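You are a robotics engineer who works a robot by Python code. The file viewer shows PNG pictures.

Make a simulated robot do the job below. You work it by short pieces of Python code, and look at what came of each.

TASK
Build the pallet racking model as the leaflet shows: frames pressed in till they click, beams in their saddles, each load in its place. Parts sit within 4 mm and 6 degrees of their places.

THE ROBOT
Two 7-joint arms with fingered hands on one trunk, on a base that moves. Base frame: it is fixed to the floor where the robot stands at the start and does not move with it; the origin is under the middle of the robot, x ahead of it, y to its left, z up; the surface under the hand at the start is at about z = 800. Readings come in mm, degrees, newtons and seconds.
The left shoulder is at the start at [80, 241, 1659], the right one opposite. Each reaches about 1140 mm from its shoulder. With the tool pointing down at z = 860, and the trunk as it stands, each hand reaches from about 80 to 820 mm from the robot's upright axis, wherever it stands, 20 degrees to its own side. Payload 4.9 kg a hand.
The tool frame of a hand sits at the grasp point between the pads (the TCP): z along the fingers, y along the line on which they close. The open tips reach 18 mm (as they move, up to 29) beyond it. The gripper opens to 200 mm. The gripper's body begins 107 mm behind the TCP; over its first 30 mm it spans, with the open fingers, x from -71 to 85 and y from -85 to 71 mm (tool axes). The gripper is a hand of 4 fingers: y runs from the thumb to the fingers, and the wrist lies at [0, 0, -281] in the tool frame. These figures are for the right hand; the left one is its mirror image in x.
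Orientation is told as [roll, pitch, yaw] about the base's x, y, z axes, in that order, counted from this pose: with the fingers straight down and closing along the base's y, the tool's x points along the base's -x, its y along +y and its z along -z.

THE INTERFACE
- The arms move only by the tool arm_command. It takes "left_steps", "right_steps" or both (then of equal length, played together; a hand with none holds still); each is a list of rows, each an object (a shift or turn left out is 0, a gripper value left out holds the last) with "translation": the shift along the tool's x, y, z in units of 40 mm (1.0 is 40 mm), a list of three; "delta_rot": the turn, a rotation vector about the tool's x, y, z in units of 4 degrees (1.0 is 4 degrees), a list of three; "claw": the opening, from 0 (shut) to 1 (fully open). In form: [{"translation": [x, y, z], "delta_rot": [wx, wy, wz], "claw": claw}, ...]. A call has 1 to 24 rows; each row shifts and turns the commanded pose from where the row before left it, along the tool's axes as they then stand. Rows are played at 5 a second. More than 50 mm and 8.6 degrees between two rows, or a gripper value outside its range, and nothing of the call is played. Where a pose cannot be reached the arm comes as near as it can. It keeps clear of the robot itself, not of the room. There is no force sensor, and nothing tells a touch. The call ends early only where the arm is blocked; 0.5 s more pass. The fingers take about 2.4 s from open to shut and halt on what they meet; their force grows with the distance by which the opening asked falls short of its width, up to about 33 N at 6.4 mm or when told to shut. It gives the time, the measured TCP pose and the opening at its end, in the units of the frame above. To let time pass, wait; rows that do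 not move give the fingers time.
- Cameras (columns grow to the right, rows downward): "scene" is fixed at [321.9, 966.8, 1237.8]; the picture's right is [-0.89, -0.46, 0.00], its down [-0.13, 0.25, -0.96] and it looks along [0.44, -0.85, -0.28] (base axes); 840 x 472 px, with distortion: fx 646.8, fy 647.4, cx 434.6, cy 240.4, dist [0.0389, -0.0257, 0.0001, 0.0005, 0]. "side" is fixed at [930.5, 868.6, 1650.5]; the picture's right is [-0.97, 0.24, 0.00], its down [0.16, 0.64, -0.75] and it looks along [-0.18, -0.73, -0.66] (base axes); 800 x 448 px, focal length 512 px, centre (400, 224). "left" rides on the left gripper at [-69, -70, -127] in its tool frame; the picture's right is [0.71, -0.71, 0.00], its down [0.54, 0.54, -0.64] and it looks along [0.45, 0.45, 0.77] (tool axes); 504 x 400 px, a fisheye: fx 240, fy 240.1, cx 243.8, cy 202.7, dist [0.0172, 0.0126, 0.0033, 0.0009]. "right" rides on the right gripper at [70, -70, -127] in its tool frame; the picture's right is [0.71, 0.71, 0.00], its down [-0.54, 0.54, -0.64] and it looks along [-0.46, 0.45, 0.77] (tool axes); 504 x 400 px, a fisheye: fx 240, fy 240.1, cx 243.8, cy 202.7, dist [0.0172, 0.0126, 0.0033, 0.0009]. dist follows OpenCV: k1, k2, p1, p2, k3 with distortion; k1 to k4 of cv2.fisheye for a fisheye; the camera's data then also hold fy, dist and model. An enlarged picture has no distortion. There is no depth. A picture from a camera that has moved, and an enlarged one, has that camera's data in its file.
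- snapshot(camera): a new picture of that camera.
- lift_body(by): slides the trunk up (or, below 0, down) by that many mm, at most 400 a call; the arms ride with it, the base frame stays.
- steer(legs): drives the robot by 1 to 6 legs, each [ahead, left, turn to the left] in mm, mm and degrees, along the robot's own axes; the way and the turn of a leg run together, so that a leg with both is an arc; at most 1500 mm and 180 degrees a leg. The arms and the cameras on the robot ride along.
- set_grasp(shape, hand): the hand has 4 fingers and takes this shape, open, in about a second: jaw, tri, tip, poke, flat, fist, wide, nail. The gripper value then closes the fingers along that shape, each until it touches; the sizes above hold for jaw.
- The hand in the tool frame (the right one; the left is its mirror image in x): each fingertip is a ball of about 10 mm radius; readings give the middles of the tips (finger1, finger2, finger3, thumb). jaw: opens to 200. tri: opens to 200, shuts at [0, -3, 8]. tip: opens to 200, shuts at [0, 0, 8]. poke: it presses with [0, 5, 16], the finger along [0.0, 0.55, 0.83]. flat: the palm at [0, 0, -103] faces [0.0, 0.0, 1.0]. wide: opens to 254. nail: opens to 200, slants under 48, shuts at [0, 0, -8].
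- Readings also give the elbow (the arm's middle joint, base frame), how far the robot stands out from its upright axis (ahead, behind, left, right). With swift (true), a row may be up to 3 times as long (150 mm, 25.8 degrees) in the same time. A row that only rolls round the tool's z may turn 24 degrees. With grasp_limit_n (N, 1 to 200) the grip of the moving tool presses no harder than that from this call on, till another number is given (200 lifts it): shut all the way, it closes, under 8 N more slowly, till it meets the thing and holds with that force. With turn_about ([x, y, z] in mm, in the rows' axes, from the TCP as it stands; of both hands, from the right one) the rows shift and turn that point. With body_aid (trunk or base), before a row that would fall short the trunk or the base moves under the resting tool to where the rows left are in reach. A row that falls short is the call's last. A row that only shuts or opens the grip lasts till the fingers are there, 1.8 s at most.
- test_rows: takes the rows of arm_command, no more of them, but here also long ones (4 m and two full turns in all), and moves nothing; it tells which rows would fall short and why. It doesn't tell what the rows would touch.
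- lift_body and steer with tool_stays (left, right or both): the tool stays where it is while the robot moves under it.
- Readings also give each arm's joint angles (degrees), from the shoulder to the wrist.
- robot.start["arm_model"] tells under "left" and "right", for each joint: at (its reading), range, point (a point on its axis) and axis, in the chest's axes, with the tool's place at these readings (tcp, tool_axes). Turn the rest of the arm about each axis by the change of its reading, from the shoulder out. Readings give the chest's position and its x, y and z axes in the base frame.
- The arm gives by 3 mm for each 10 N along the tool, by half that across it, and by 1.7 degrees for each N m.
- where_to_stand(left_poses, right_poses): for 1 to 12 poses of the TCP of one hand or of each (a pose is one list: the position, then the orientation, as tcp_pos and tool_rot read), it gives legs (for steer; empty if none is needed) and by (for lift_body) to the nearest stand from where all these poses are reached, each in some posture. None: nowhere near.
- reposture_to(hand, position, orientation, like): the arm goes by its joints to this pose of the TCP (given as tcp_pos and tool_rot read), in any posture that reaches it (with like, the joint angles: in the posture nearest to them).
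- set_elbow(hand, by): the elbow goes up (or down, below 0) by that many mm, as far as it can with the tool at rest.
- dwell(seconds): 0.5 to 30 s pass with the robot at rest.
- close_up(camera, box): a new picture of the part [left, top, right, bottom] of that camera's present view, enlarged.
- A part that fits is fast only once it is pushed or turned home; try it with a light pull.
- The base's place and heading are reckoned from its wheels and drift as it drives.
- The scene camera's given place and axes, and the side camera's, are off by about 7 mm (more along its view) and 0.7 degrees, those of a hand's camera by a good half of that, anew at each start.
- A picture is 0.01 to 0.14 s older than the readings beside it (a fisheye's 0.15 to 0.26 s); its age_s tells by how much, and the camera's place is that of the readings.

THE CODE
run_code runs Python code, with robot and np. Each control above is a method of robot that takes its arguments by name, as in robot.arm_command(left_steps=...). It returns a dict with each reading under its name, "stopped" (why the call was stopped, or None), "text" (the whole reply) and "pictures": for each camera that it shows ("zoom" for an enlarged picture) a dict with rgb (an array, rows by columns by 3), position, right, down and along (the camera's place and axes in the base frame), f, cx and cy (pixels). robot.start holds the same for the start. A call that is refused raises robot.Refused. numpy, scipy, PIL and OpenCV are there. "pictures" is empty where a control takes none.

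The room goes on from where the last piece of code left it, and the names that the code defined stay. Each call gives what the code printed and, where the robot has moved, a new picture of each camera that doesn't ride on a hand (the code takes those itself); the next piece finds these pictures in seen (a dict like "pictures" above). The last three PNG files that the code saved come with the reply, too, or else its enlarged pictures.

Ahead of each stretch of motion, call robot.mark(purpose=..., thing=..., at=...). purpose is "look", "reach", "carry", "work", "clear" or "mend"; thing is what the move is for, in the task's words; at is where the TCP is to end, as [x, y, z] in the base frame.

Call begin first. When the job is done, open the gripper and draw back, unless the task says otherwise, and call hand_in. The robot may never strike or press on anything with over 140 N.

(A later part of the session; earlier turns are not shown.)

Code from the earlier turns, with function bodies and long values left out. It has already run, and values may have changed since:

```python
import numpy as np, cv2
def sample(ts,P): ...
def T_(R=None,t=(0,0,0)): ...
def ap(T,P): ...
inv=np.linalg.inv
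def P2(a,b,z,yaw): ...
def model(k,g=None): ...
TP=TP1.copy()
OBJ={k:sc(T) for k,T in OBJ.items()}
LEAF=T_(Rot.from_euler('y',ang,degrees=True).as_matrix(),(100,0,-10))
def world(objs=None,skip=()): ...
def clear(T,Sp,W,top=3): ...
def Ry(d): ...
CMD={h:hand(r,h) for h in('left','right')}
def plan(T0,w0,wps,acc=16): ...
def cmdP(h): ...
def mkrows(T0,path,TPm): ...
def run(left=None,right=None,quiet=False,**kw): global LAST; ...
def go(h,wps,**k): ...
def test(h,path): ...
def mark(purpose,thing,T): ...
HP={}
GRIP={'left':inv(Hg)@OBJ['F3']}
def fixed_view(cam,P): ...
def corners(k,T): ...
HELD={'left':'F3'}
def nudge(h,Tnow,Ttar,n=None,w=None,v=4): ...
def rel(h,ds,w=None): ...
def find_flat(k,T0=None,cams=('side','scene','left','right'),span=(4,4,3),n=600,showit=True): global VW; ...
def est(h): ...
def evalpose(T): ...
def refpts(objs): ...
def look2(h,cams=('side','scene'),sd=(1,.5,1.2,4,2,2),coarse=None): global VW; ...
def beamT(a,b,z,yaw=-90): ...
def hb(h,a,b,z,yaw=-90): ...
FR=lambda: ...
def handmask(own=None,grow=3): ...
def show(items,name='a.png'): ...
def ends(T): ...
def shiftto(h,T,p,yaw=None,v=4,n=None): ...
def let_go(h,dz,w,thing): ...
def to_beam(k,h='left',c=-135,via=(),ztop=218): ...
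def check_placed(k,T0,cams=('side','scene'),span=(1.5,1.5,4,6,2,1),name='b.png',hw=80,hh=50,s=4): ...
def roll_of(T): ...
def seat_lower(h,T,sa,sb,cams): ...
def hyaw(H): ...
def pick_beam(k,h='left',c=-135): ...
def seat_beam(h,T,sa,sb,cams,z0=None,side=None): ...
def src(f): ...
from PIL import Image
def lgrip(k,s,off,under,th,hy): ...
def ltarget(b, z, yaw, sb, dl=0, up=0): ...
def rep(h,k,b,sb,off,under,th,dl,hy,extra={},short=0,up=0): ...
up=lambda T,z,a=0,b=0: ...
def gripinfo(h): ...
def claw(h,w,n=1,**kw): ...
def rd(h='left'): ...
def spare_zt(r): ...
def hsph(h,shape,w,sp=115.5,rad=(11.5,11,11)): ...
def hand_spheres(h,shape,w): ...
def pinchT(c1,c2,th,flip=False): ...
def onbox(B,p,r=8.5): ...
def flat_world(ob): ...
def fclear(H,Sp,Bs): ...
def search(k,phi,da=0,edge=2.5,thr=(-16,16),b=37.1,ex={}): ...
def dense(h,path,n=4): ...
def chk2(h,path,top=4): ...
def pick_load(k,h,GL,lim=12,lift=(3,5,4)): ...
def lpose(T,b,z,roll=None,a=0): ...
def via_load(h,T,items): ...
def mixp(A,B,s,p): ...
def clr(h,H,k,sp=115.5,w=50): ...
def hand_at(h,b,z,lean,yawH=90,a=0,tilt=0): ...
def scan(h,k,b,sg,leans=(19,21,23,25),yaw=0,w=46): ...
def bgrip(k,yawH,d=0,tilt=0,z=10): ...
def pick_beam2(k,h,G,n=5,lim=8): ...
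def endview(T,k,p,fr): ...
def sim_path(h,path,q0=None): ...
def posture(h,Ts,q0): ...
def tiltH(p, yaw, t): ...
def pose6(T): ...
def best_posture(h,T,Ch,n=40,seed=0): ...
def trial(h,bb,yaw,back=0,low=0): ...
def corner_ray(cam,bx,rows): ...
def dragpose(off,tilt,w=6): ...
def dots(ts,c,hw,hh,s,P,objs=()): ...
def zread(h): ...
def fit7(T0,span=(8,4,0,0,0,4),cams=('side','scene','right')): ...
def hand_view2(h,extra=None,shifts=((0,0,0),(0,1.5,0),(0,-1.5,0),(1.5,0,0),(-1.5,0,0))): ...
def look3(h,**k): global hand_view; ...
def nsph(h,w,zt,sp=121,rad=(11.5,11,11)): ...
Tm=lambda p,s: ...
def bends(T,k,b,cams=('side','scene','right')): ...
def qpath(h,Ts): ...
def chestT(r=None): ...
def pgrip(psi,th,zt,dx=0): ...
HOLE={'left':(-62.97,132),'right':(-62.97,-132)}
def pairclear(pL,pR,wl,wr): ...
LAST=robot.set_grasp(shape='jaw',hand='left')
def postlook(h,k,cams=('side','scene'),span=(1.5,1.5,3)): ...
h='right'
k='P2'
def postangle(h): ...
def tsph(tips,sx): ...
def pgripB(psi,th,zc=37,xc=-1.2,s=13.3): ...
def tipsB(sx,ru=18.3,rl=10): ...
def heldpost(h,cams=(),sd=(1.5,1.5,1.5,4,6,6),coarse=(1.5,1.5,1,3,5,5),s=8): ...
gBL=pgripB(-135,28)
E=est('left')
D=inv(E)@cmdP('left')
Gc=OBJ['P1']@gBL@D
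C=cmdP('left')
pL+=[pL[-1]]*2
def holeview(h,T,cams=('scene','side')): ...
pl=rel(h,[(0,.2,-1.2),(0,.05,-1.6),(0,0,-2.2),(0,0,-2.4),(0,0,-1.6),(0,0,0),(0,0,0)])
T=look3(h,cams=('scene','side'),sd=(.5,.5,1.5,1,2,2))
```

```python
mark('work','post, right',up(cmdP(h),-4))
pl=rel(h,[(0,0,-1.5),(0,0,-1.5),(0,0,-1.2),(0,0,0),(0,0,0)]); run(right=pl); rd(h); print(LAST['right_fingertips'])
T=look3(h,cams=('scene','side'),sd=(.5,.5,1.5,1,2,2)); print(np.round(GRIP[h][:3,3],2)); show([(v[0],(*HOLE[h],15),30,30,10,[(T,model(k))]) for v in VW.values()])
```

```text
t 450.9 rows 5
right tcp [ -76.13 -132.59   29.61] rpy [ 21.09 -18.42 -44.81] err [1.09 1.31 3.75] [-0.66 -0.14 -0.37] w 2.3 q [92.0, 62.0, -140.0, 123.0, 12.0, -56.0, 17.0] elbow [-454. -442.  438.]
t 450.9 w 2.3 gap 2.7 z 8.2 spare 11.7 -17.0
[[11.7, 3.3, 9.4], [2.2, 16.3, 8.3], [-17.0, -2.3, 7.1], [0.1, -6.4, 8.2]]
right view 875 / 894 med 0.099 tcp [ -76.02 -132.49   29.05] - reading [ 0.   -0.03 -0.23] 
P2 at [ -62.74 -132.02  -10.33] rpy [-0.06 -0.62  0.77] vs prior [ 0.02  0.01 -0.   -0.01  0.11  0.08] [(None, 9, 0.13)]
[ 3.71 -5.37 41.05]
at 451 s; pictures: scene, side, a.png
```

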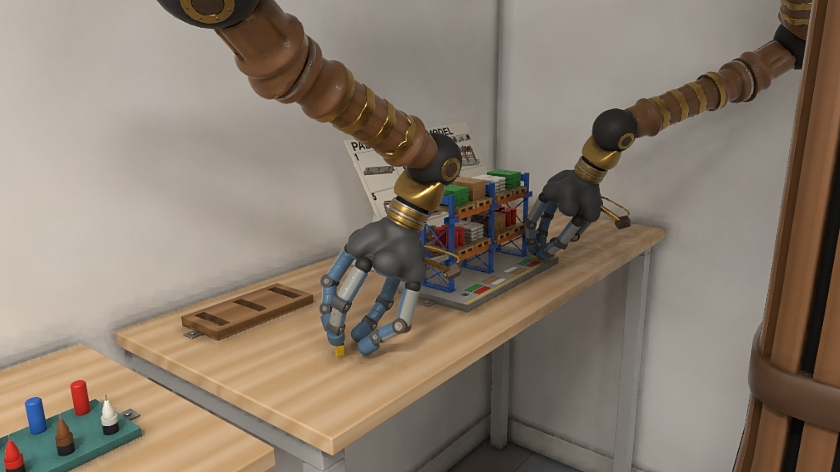

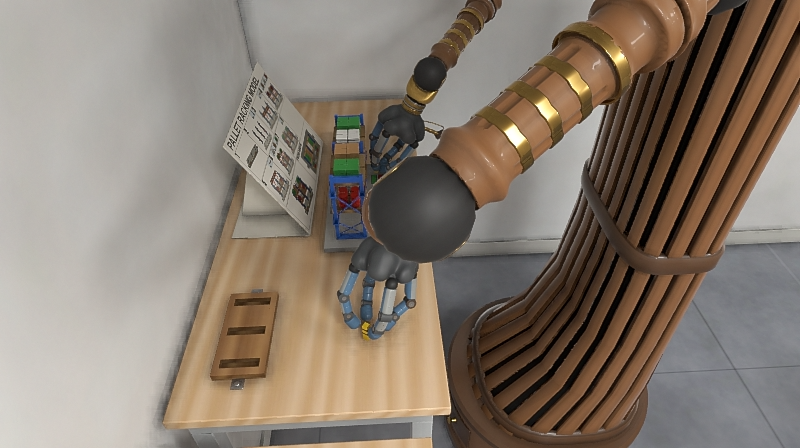

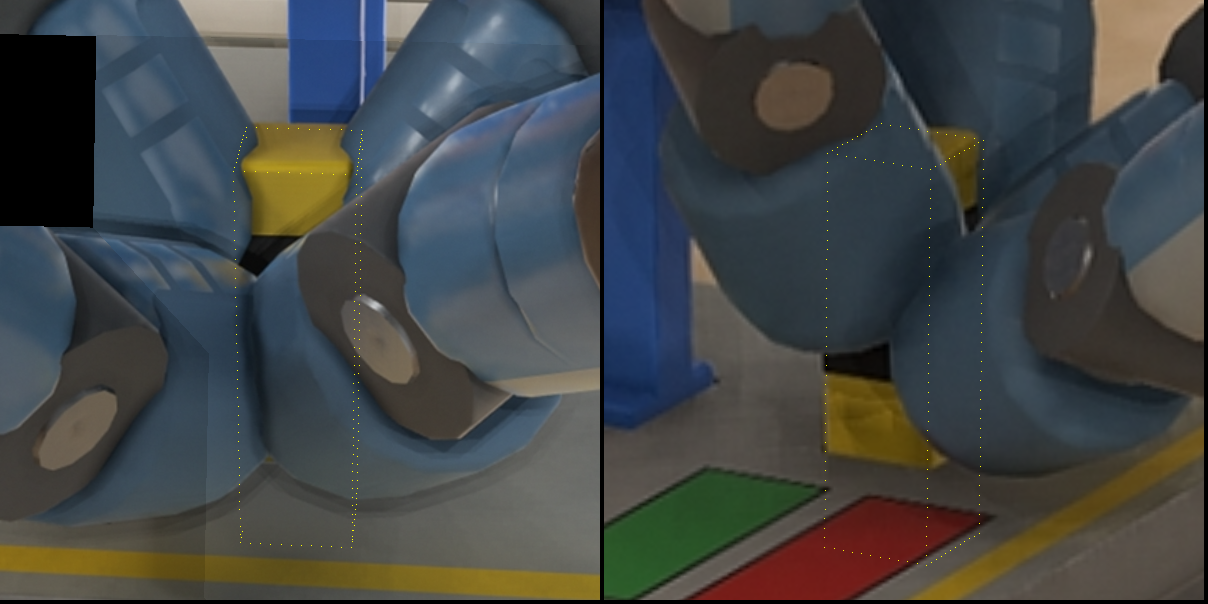

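```python
import os,glob
print([f for f in sorted(glob.glob('*.png')) if not f[0].isdigit()][:60])
z=robot.close_up(camera='side',box=[215,55,335,245])['pictures']['zoom']['rgb']; Image.fromarray(z).save('a.png'); print(z.shape)
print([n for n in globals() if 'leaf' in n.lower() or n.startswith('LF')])
```

```text
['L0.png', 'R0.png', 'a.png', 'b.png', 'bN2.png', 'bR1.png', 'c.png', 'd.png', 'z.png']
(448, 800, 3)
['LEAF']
at 451 s; pictures: a.png
```

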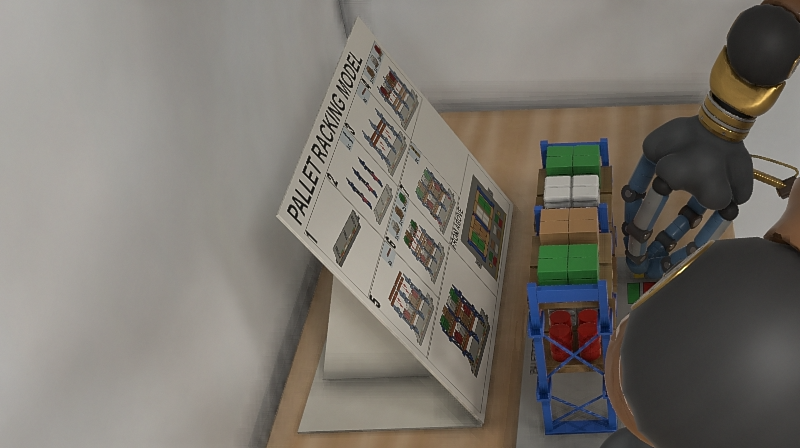

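```python
def leafimg(cam,dx=0,s=4):
    bb,vv=np.meshgrid(np.arange(107,-318,-1/s),np.arange(300,0,-1/s)); Q=ap(LEAF,np.stack([0*bb+dx,bb,vv],-1).reshape(-1,3)).reshape(*bb.shape,3)
    ts=fixed_view(cam,Q[::60,::60].reshape(-1,3)); return sample(ts,Q)
Image.fromarray(leafimg('side')).save('a.png')
```

```text
at 451 s; pictures: a.png
```

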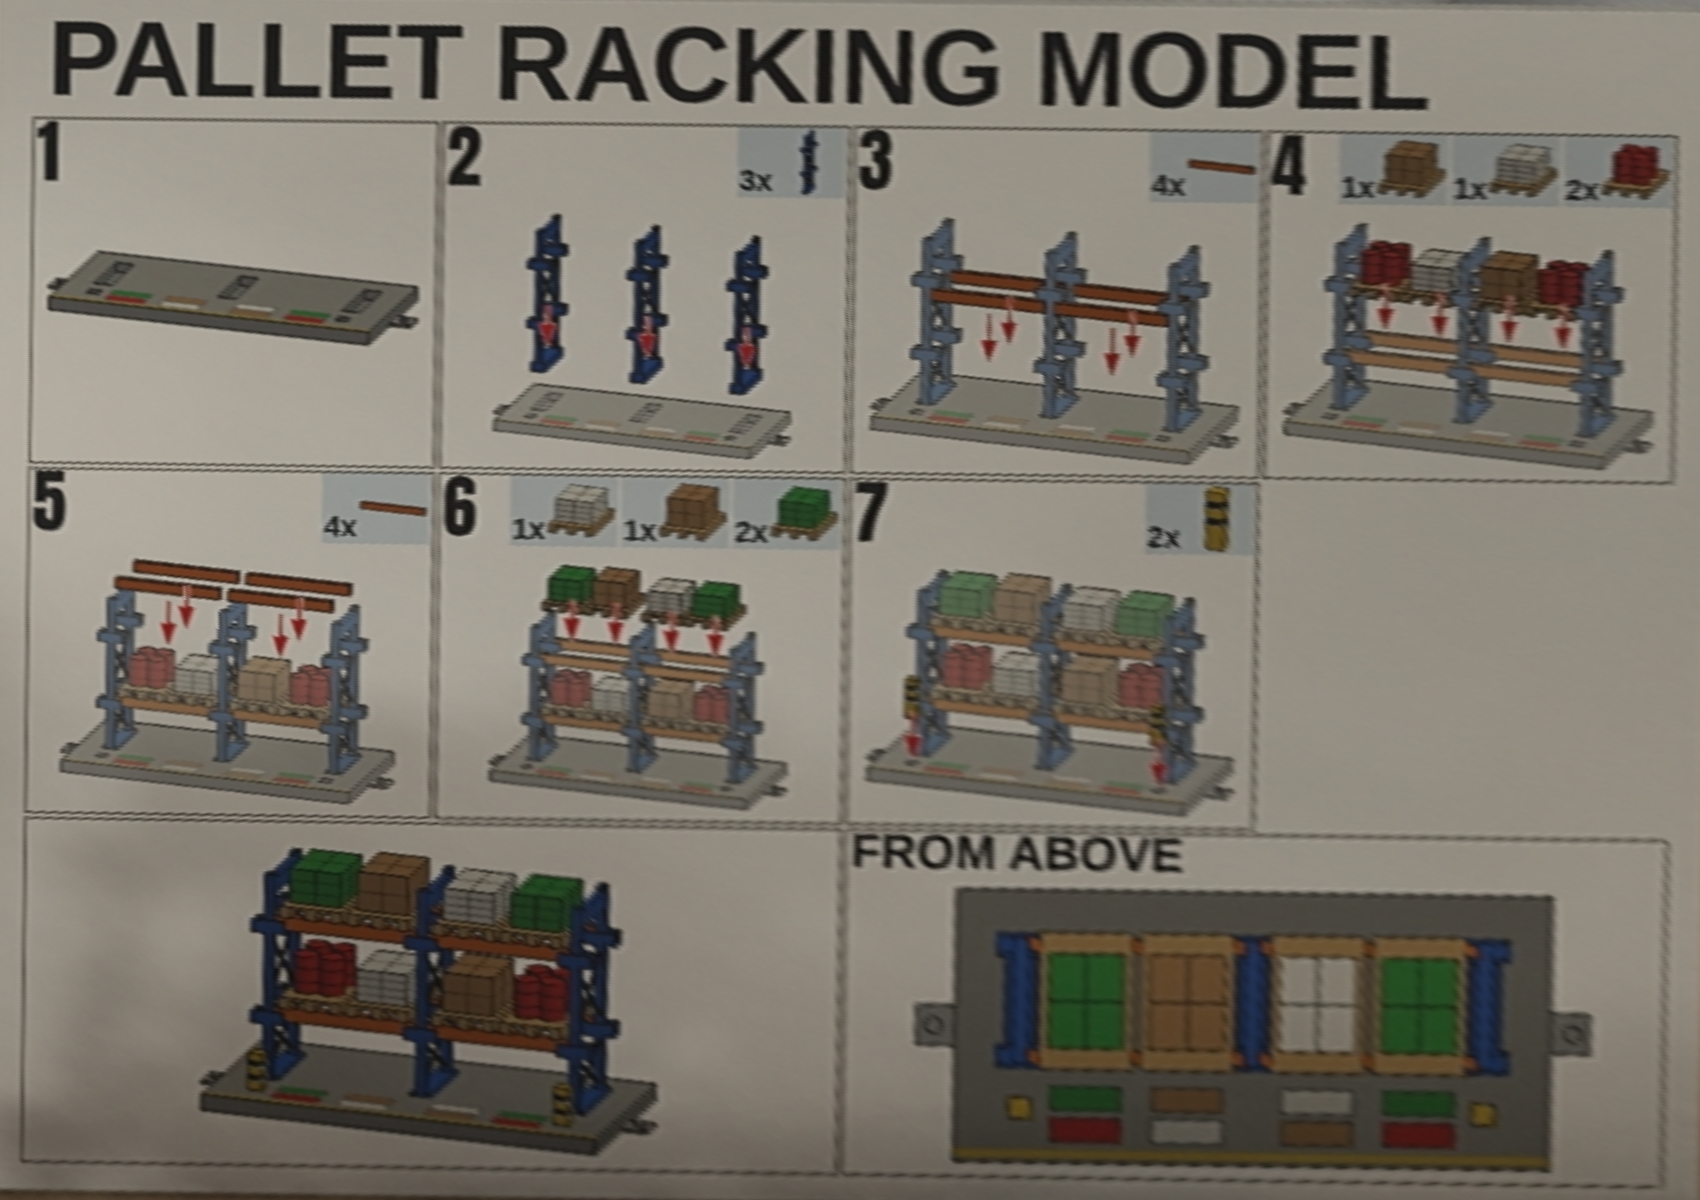

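```python
print('frame foot z',[round(min(ap(OBJ[f],np.array([bx[0],bx[1]]))[:,2].min() for bx in model(f)),2) for f in ('F1','F2','F3')])
OBJ['P2']=P2(*HOLE['right'],-9.7,0)
def press_pose(h,H,ztop):
    sx=1 if h=='right' else -1; m=np.array([-sx*5.65,5.65,9.8]); p=ap(H,m); return T_(t=np.array([*HOLE[h],ztop+7.6])-p+[-.8,0,0])@H
Hn=HP[h]; Hp=press_pose(h,Hn,31.7); print(Hp[:3,3]-Hn[:3,3])
S0_=tsph([(11.3,0,9.8),(0,11.3,9.8),(-11.3,0,9.8),(0,-11.3,9.8)],1)
print(clear(Hp,S0_,world(skip=('P2',)),3),clear(up(Hp,6),S0_,world(),3)); print(clear(Hn,hsph(h,'jaw',26),world(),4)); print(clear(up(Hp,6),hsph(h,'jaw',26),world(),4))
```

```text
frame foot z [np.float64(-10.45), np.float64(-10.43), np.float64(-10.47)]
[ 0.67 -0.39 15.24]
[(10.9, 'F3', 2.0), (13.4, 'R1', 1.0), (15.9, 'B5', 1.0)] [(1.5, 'P2', 3.5), (11.2, 'F3', 2.5), (13.2, 'R1', 1.0)]
[(0.3, 'P2', 2.5), (5.1, 'plate', 3.5), (7.2, 'R1', 1.0), (7.4, 'F3', 2.5)]
[(4.9, 'R1', 1.0), (5.5, 'F3', 2.5), (8.7, 'B5', 1.5), (11.2, 'P2', 3.5)]
at 451 s; pictures: none, as the robot has not moved
```

```python
D=inv(Hn)@cmdP(h); C=up(cmdP(h),.8); Hu=up(Hp,6)@D
run(right=[(C,20),(C,27),(C,27)],quiet=True); HELD[h]=None; rd(h)
pl=plan(C,27,[(Hu,27,10,0)]); pl+=[(Hu,0),(Hu,0)]
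run(right=pl,grasp_limit_n=25); rd(h); print(LAST['right_fingertips'])
def postdepth(h,k,T0,cams=('scene','side')):
    global VW
    P=corners(k,T0); VW={}
    for c in cams: VW[c]=(fixed_view(c,P),None,1)
    ts,v=hand_view2(h,extra=P); VW[h]=(ts,h,1)
    show([(v[0],(*HOLE[h],22),28,28,10,[(T0,model(k))]) for v in VW.values()])
postdepth(h,k,OBJ[k]); print(np.round(ap(HP[h],np.array(LAST['right_fingertips'])),1))
```

```text
t 452.5 w 26.5 gap 25.9 z 7.8 spare 23.3 -23.9
t 455.1 rows 5
right tcp [ -78.89 -133.1    47.61] rpy [ 21.09 -18.42 -44.71] err [-2.33  1.2   0.51] [-0.69 -0.1  -0.46] w 0.0 q [92.0, 63.0, -139.0, 126.0, 13.0, -57.0, 17.0] elbow [-455. -448.  443.]
t 455.1 w 0.0 gap -1.0 z 9.4 spare 8.7 -9.0
[[8.7, 0.7, 9.0], [-0.4, 9.7, 9.5], [-9.0, 0.4, 9.5], [0.3, -9.3, 9.3]]
right view 977 / 991 med 0.094 tcp [ -76.43 -132.42   48.4 ] - reading [ 1.72 -0.05  0.66] 
[[ -77.8 -125.7   37.9]
 [ -66.2 -125.    43.4]
 [ -65.8 -137.7   42.9]
 [ -77.7 -138.7   36.9]]
at 455 s; pictures: scene, side, a.png
```

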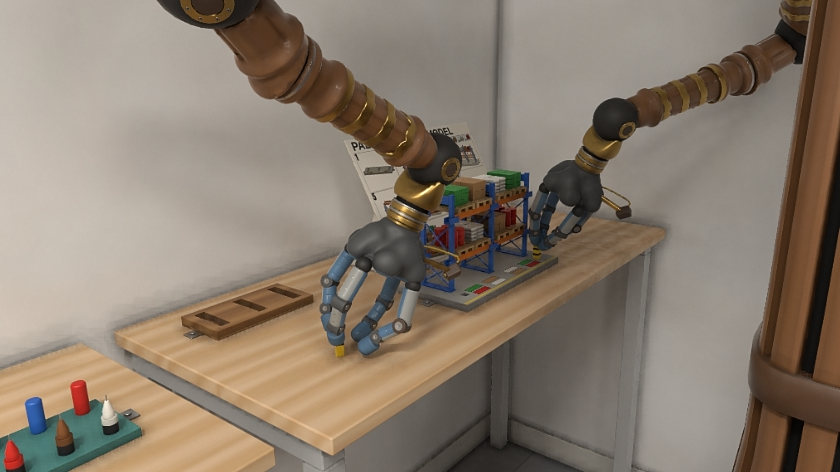

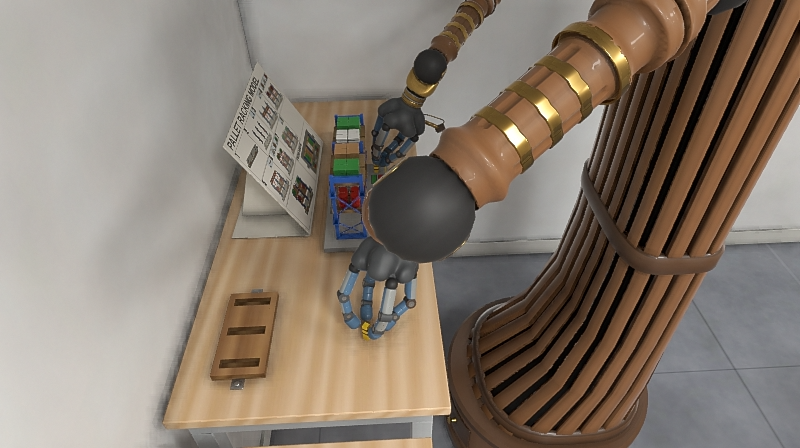

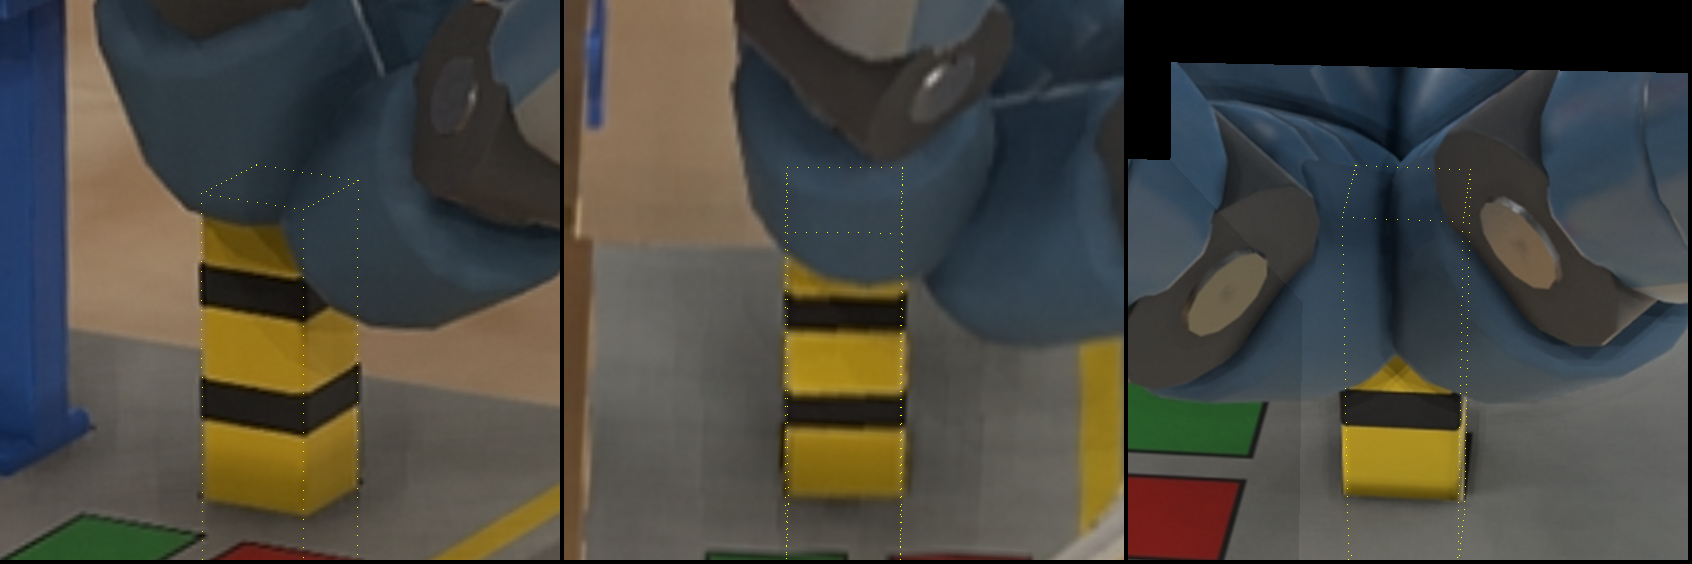

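```python
pl=rel(h,[(0,0,-3),(0,0,-2.5),(0,0,-2),(0,0,-2),(0,0,0),(0,0,0)]); run(right=pl); rd(h); print(LAST['right_fingertips'])
postdepth(h,k,OBJ[k]); print(np.round(ap(HP[h],np.array(LAST['right_fingertips'])),1))
```

```text
t 456.6 rows 6
right tcp [ -76.42 -133.25   47.01] rpy [ 21.39 -18.92 -45.51] err [0.14 1.05 9.41] [-0.74 -0.84  0.07] w 0.0 q [92.0, 63.0, -139.0, 125.0, 12.0, -57.0, 17.0] elbow [-459. -448.  442.]
t 456.6 w 0.0 gap 1.5 z 9.4 spare 9.5 -10.5
[[9.5, 1.1, 9.3], [0.0, 11.8, 10.0], [-10.5, 1.0, 10.8], [-0.1, -9.7, 8.8]]
right view 986 / 1007 med 0.095 tcp [ -75.4  -133.32   46.97] - reading [1.27 0.19 0.47] 
[[ -76.7 -125.7   36.1]
 [ -63.8 -124.2   42.2]
 [ -62.8 -139.2   41.2]
 [ -76.9 -140.2   35.9]]
at 457 s; pictures: scene, side, a.png
```

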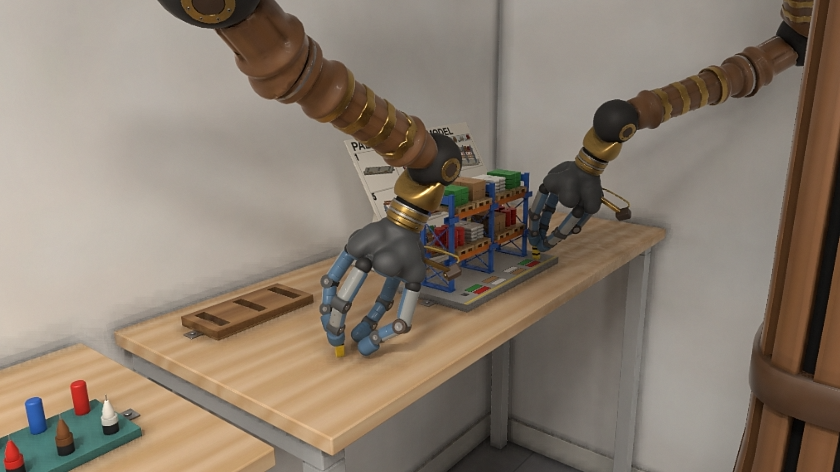

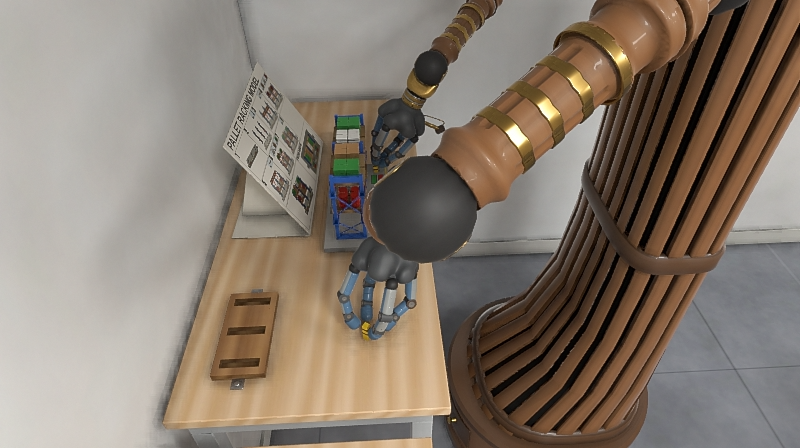

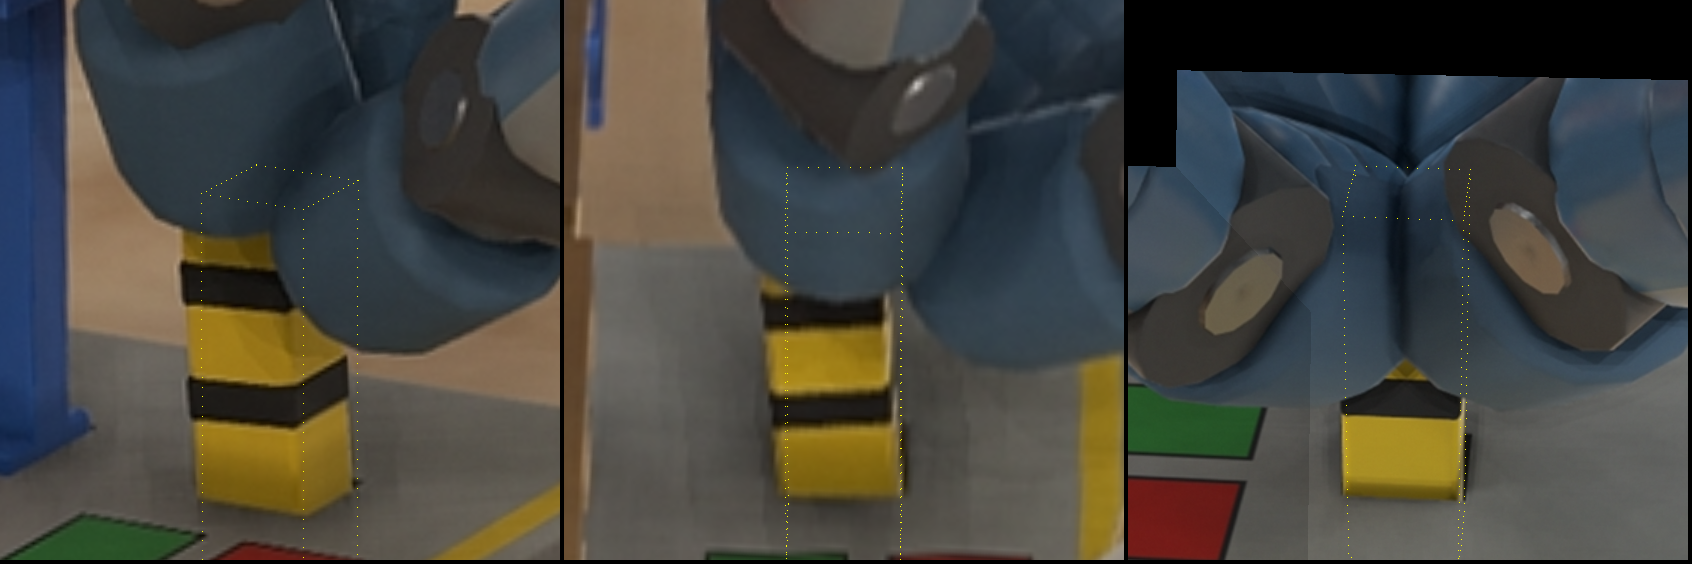

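```python
Hb_=up(cmdP(h),30,-25); mark('clear','post, right',Hb_)
pl=rel(h,[(-.5,0,3.5),(-1,0,3.5),(-1.5,0,3.5),(-4,0,6),(-9,0,8),(-9,0,6),(0,0,0)]); run(right=pl)
postdepth(h,k,OBJ[k])
```

```text
t 458.5 rows 7
right tcp [-102.44 -134.49   68.81] rpy [ 20.79 -18.02 -45.21] err [-0.89 -0.19  0.7 ] [-0.24  0.1   0.13] w 0.0 q [94.0, 65.0, -140.0, 131.0, 12.0, -59.0, 18.0] elbow [-473. -453.  461.]
right view 973 / 992 med 0.083 tcp [-101.58 -132.95   69.38] - reading [0.69 0.97 0.07]
at 458 s; pictures: scene, side, a.png
```

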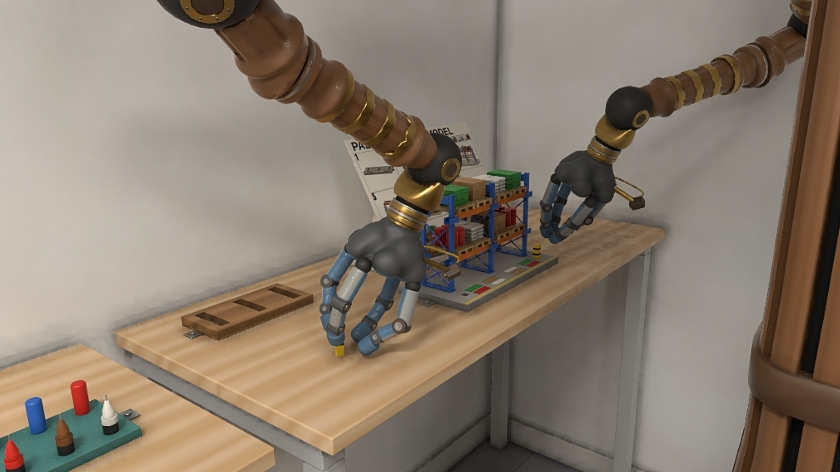

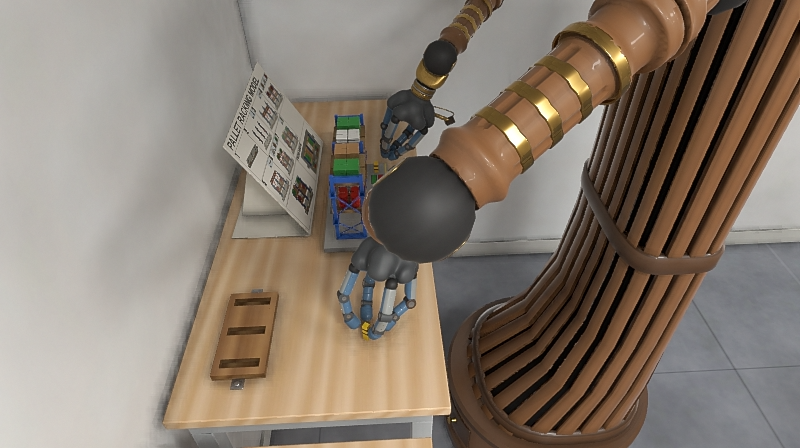

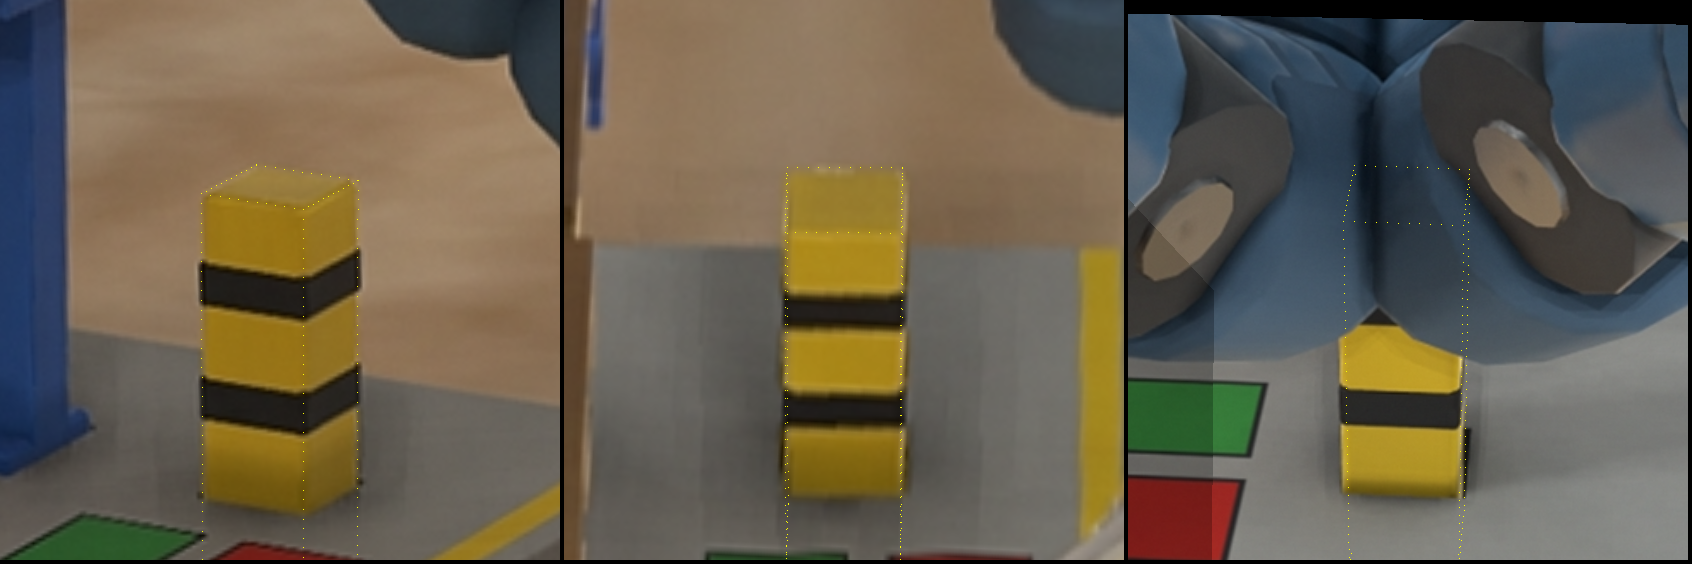

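```python
h='left'; k='P1'
P=corners(k,OBJ[k]); ts,v=hand_view2(h,extra=P); print(v)
Hn=HP.get(h,est(h)); print(np.round((inv(OBJ[k])@Hn)[:3,3],2),np.round((inv(OBJ[k])@est(h))[:3,3],2),np.round(gBL[:3,3],2))
o=[(OBJ[k],model(k))]; show([(ts,ap(OBJ[k],[0,0,21]),35,35,8,o)]+[(fixed_view(c,P),ap(OBJ[k],[0,0,21]),35,35,8,o) for c in('scene','side')])
```

```text
None
[-17.23  -0.19  38.17] [-17.23  -0.19  38.17] [-16.7    0.    37.82]
at 458 s; pictures: a.png
```

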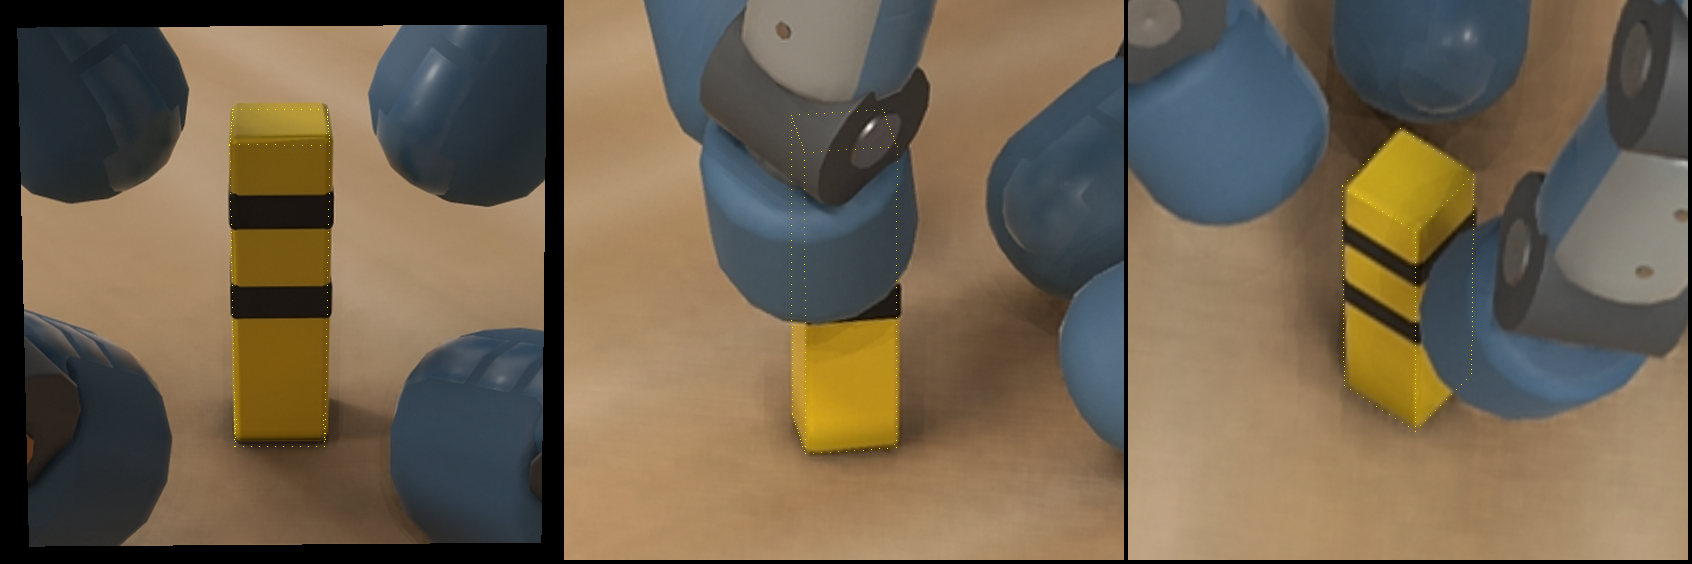

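```python
mark('reach','post, left',cmdP(h))
C=cmdP(h); run(left=[(C,0)]*4,grasp_limit_n=4,quiet=True); rd(h); print(LAST['left_fingertips'])
HELD[h]=k; GRIP[h]=inv(Hn)@OBJ[k]@T_(t=(-2.5,0,0))
mark('carry','post, left',P2(*HOLE['left'],-9.7,0)@inv(GRIP[h]))
run(left=rel(h,[(0,0,3),(0,-1,6),(-1,-3,8),(0,0,0),(0,0,0)])); rd(h); print(LAST['left_fingertips'])
T=heldpost(h,('scene','side'),sd=(1.5,1.5,1.5,1,3,3),coarse=(1.5,1,1,.5,2,2))
```

```text
t 461.2 w 4.1 gap 5.4 z 7.4 spare -9.6 16.5
[[-9.6, 3.2, 9.2], [-0.5, 17.0, 6.9], [16.5, -0.6, 7.6], [-0.3, -8.4, 8.0]]
t 462.3 rows 5
left tcp [-46.68 401.03  42.03] rpy [ 20.81  19.38 -75.61] err [-0.63 -0.42  1.45] [-0.14  0.11 -0.17] w 4.1 q [36.0, 72.0, -135.0, 115.0, 38.0, -86.0, 111.0] elbow [-118.  644.  514.]
t 462.3 w 4.1 gap 5.4 z 7.4 spare -9.6 16.5
[[-9.6, 3.2, 9.2], [-0.5, 17.0, 6.9], [16.5, -0.6, 7.6], [-0.3, -8.4, 8.0]]
P1 at [-37.58 414.18   4.86] rpy [-1.08 -2.09 58.09] vs prior [-0.44 -0.03 -0.07 -0.16 -1.25  1.73] [('left', 16, 0.05), (None, 49, 0.08), (None, 44, 0.2)]
angle 26.0
at 462 s; pictures: scene, side, a.png
```

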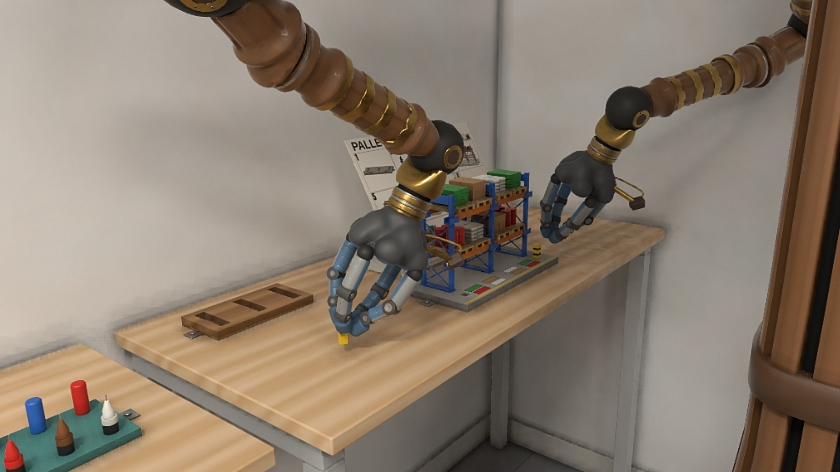

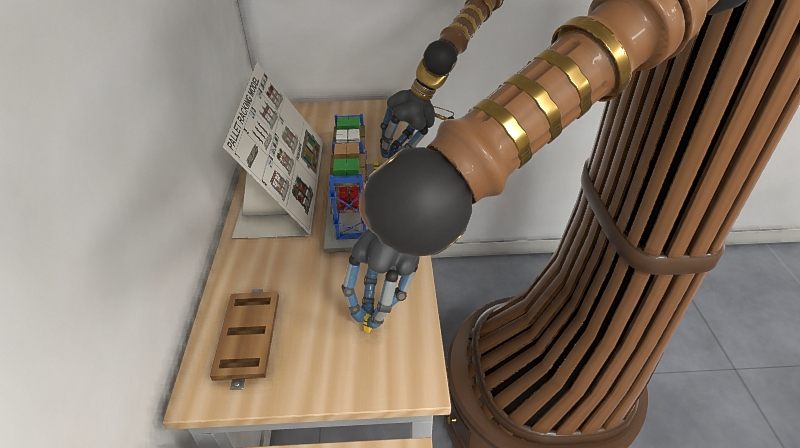

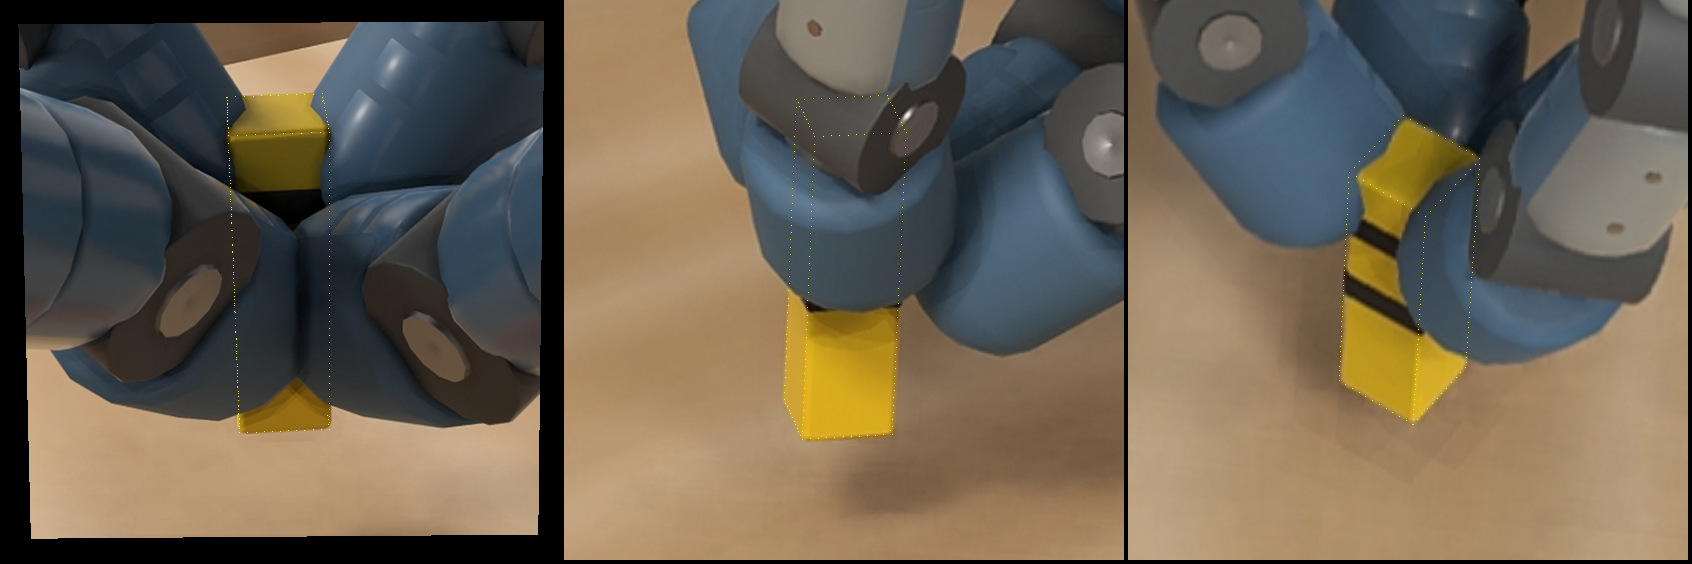

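```python
Th=P2(*HOLE['left'],5.5,0)
pl=via_load(h,T,[(mixp(T,Th,.65,(-74,255,30)),36,60),(mixp(T,Th,1,(-69,140,22)),24,14),(Th,10,0)]); pl+=[pl[-1]]*2
d=dense(h,pl); Sg=tsph(LAST['left_fingertips'],-1); W_=world(skip=(k,)); print(len(pl),sorted([clear(x[0] if isinstance(x,tuple) else x,Sg,W_,1)[0] for x in d])[:2]); chk2(h,pl,3)
C=cmdP('right'); pR=go('right',[(T_(C[:3,:3],(-130,-290,190)),90,22,0)]); chk2('right',pR,3)
r_=robot.test_rows(left_steps=mkrows(CMD['left'],pl,TP),right_steps=mkrows(CMD['right'],pR+[pR[-1]]*(len(pl)-len(pR)),TP))['text']; print(r_.split('\n')[0])
assert 'short' not in r_
run(left=pl,right=pR); rd(h)
T=heldpost(h,('scene','side'),sd=(.6,.6,.6,.7,1,2),coarse=None)
```

```text
17 [(9.5, 'R2', 1.0), (9.5, 'R2', 1.0)]
left 17 rows [(4.6, 'held-plate', 14.75), (12.6, 'F1', 0.0, 14.75), (14.0, 'R2', 1.0, 14.75)] other hand 136.0
right 11 rows [(32.2, 'P2', 2.5, 0.0), (38.6, 'F3', 1.0, 3.25), (40.3, 'R1', 1.5, 0.0)] other hand 324.7
every row is in reach
t 466.2 rows 17
left tcp [-75.94 131.13  42.42] rpy [  18.32   18.69 -134.71] err [ 1.01 -0.66  0.67] [-0.13  0.03  0.05] w 4.1 q [7.0, 74.0, -134.0, 113.0, 31.0, -75.0, 83.0] elbow [-49. 444. 528.]
right tcp [-131.71 -291.18  192.06] rpy [ 20.79 -18.02 -45.21] err [-1.71 -1.18  2.06] [-0.24  0.1   0.13] w 89.6 q [103.0, 93.0, -133.0, 137.0, 32.0, -40.0, 11.0] elbow [-541. -505.  668.]
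t 466.2 w 4.1 gap 5.4 z 7.4 spare -9.6 16.5
left view 767 / 791 med 0.092 tcp [-75.4  131.51  41.71] - reading [ 0.54  0.29 -0.43] 
P1 at [-62.3  131.23   4.64] rpy [-0.05  0.68  0.01] vs prior [-0.63 -0.15  0.07 -0.02  0.6   0.38] [('left', 16, 0.16), (None, 35, 0.11), (None, 36, 0.21)]
angle 26.6
at 466 s; pictures: scene, side, a.png
```

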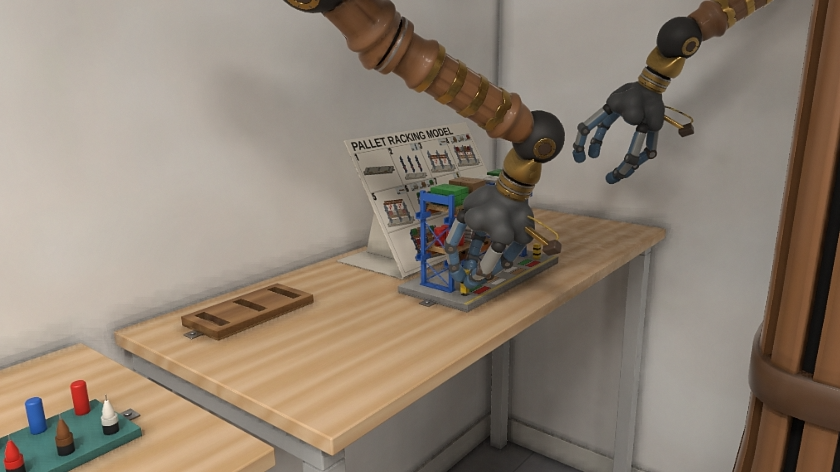

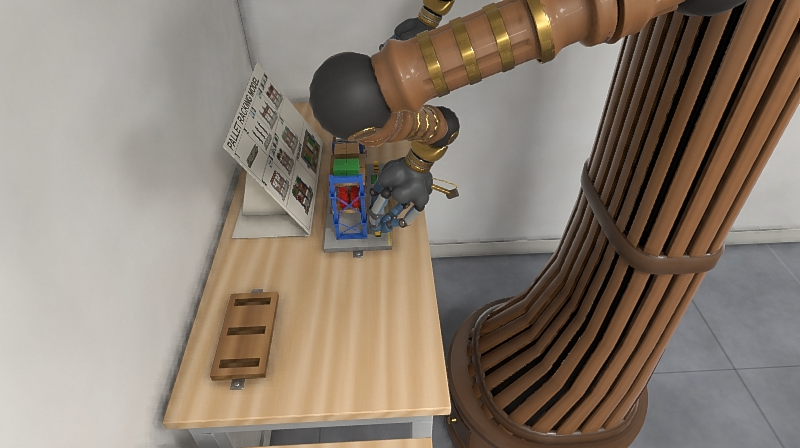

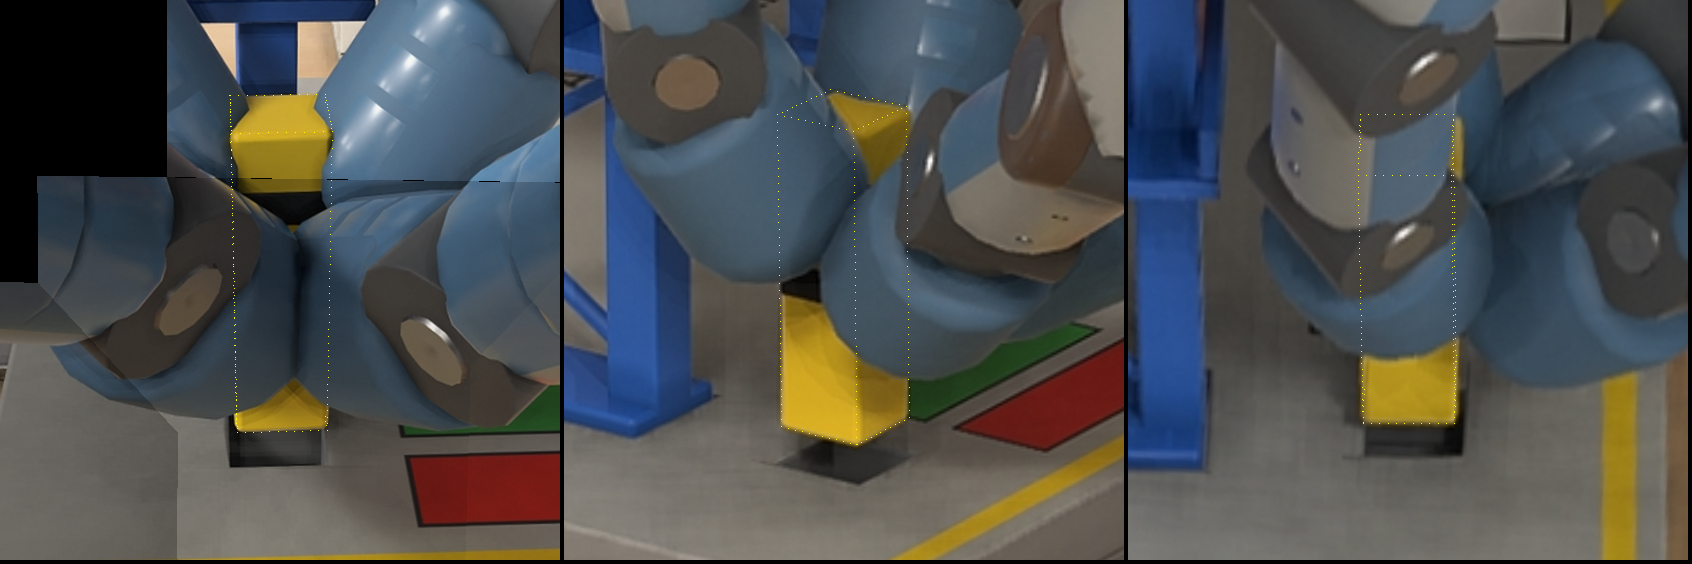

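```python
pl=nudge(h,T,P2(*HOLE['left'],1.6,0)@T_(Ry(.68)),n=2); pl+=[pl[-1]]*2
run(left=pl,quiet=True)
T=look3(h,cams=('scene','side'),sd=(.3,.3,.3,.3,.7,1.5)); holeview(h,T)
```

```text
left view 805 / 841 med 0.085 tcp [-76.36 131.96  37.84] - reading [ 1.54 -0.04 -1.35] 
P1 at [-63.52 131.6    1.07] rpy [-0.04  0.94  0.29] vs prior [-0.13 -0.09  0.3  -0.02  0.27  0.27] [('left', 16, 0.27), (None, 34, 0.08), (None, 36, 0.2)]
at 467 s; pictures: scene, side, a.png
```

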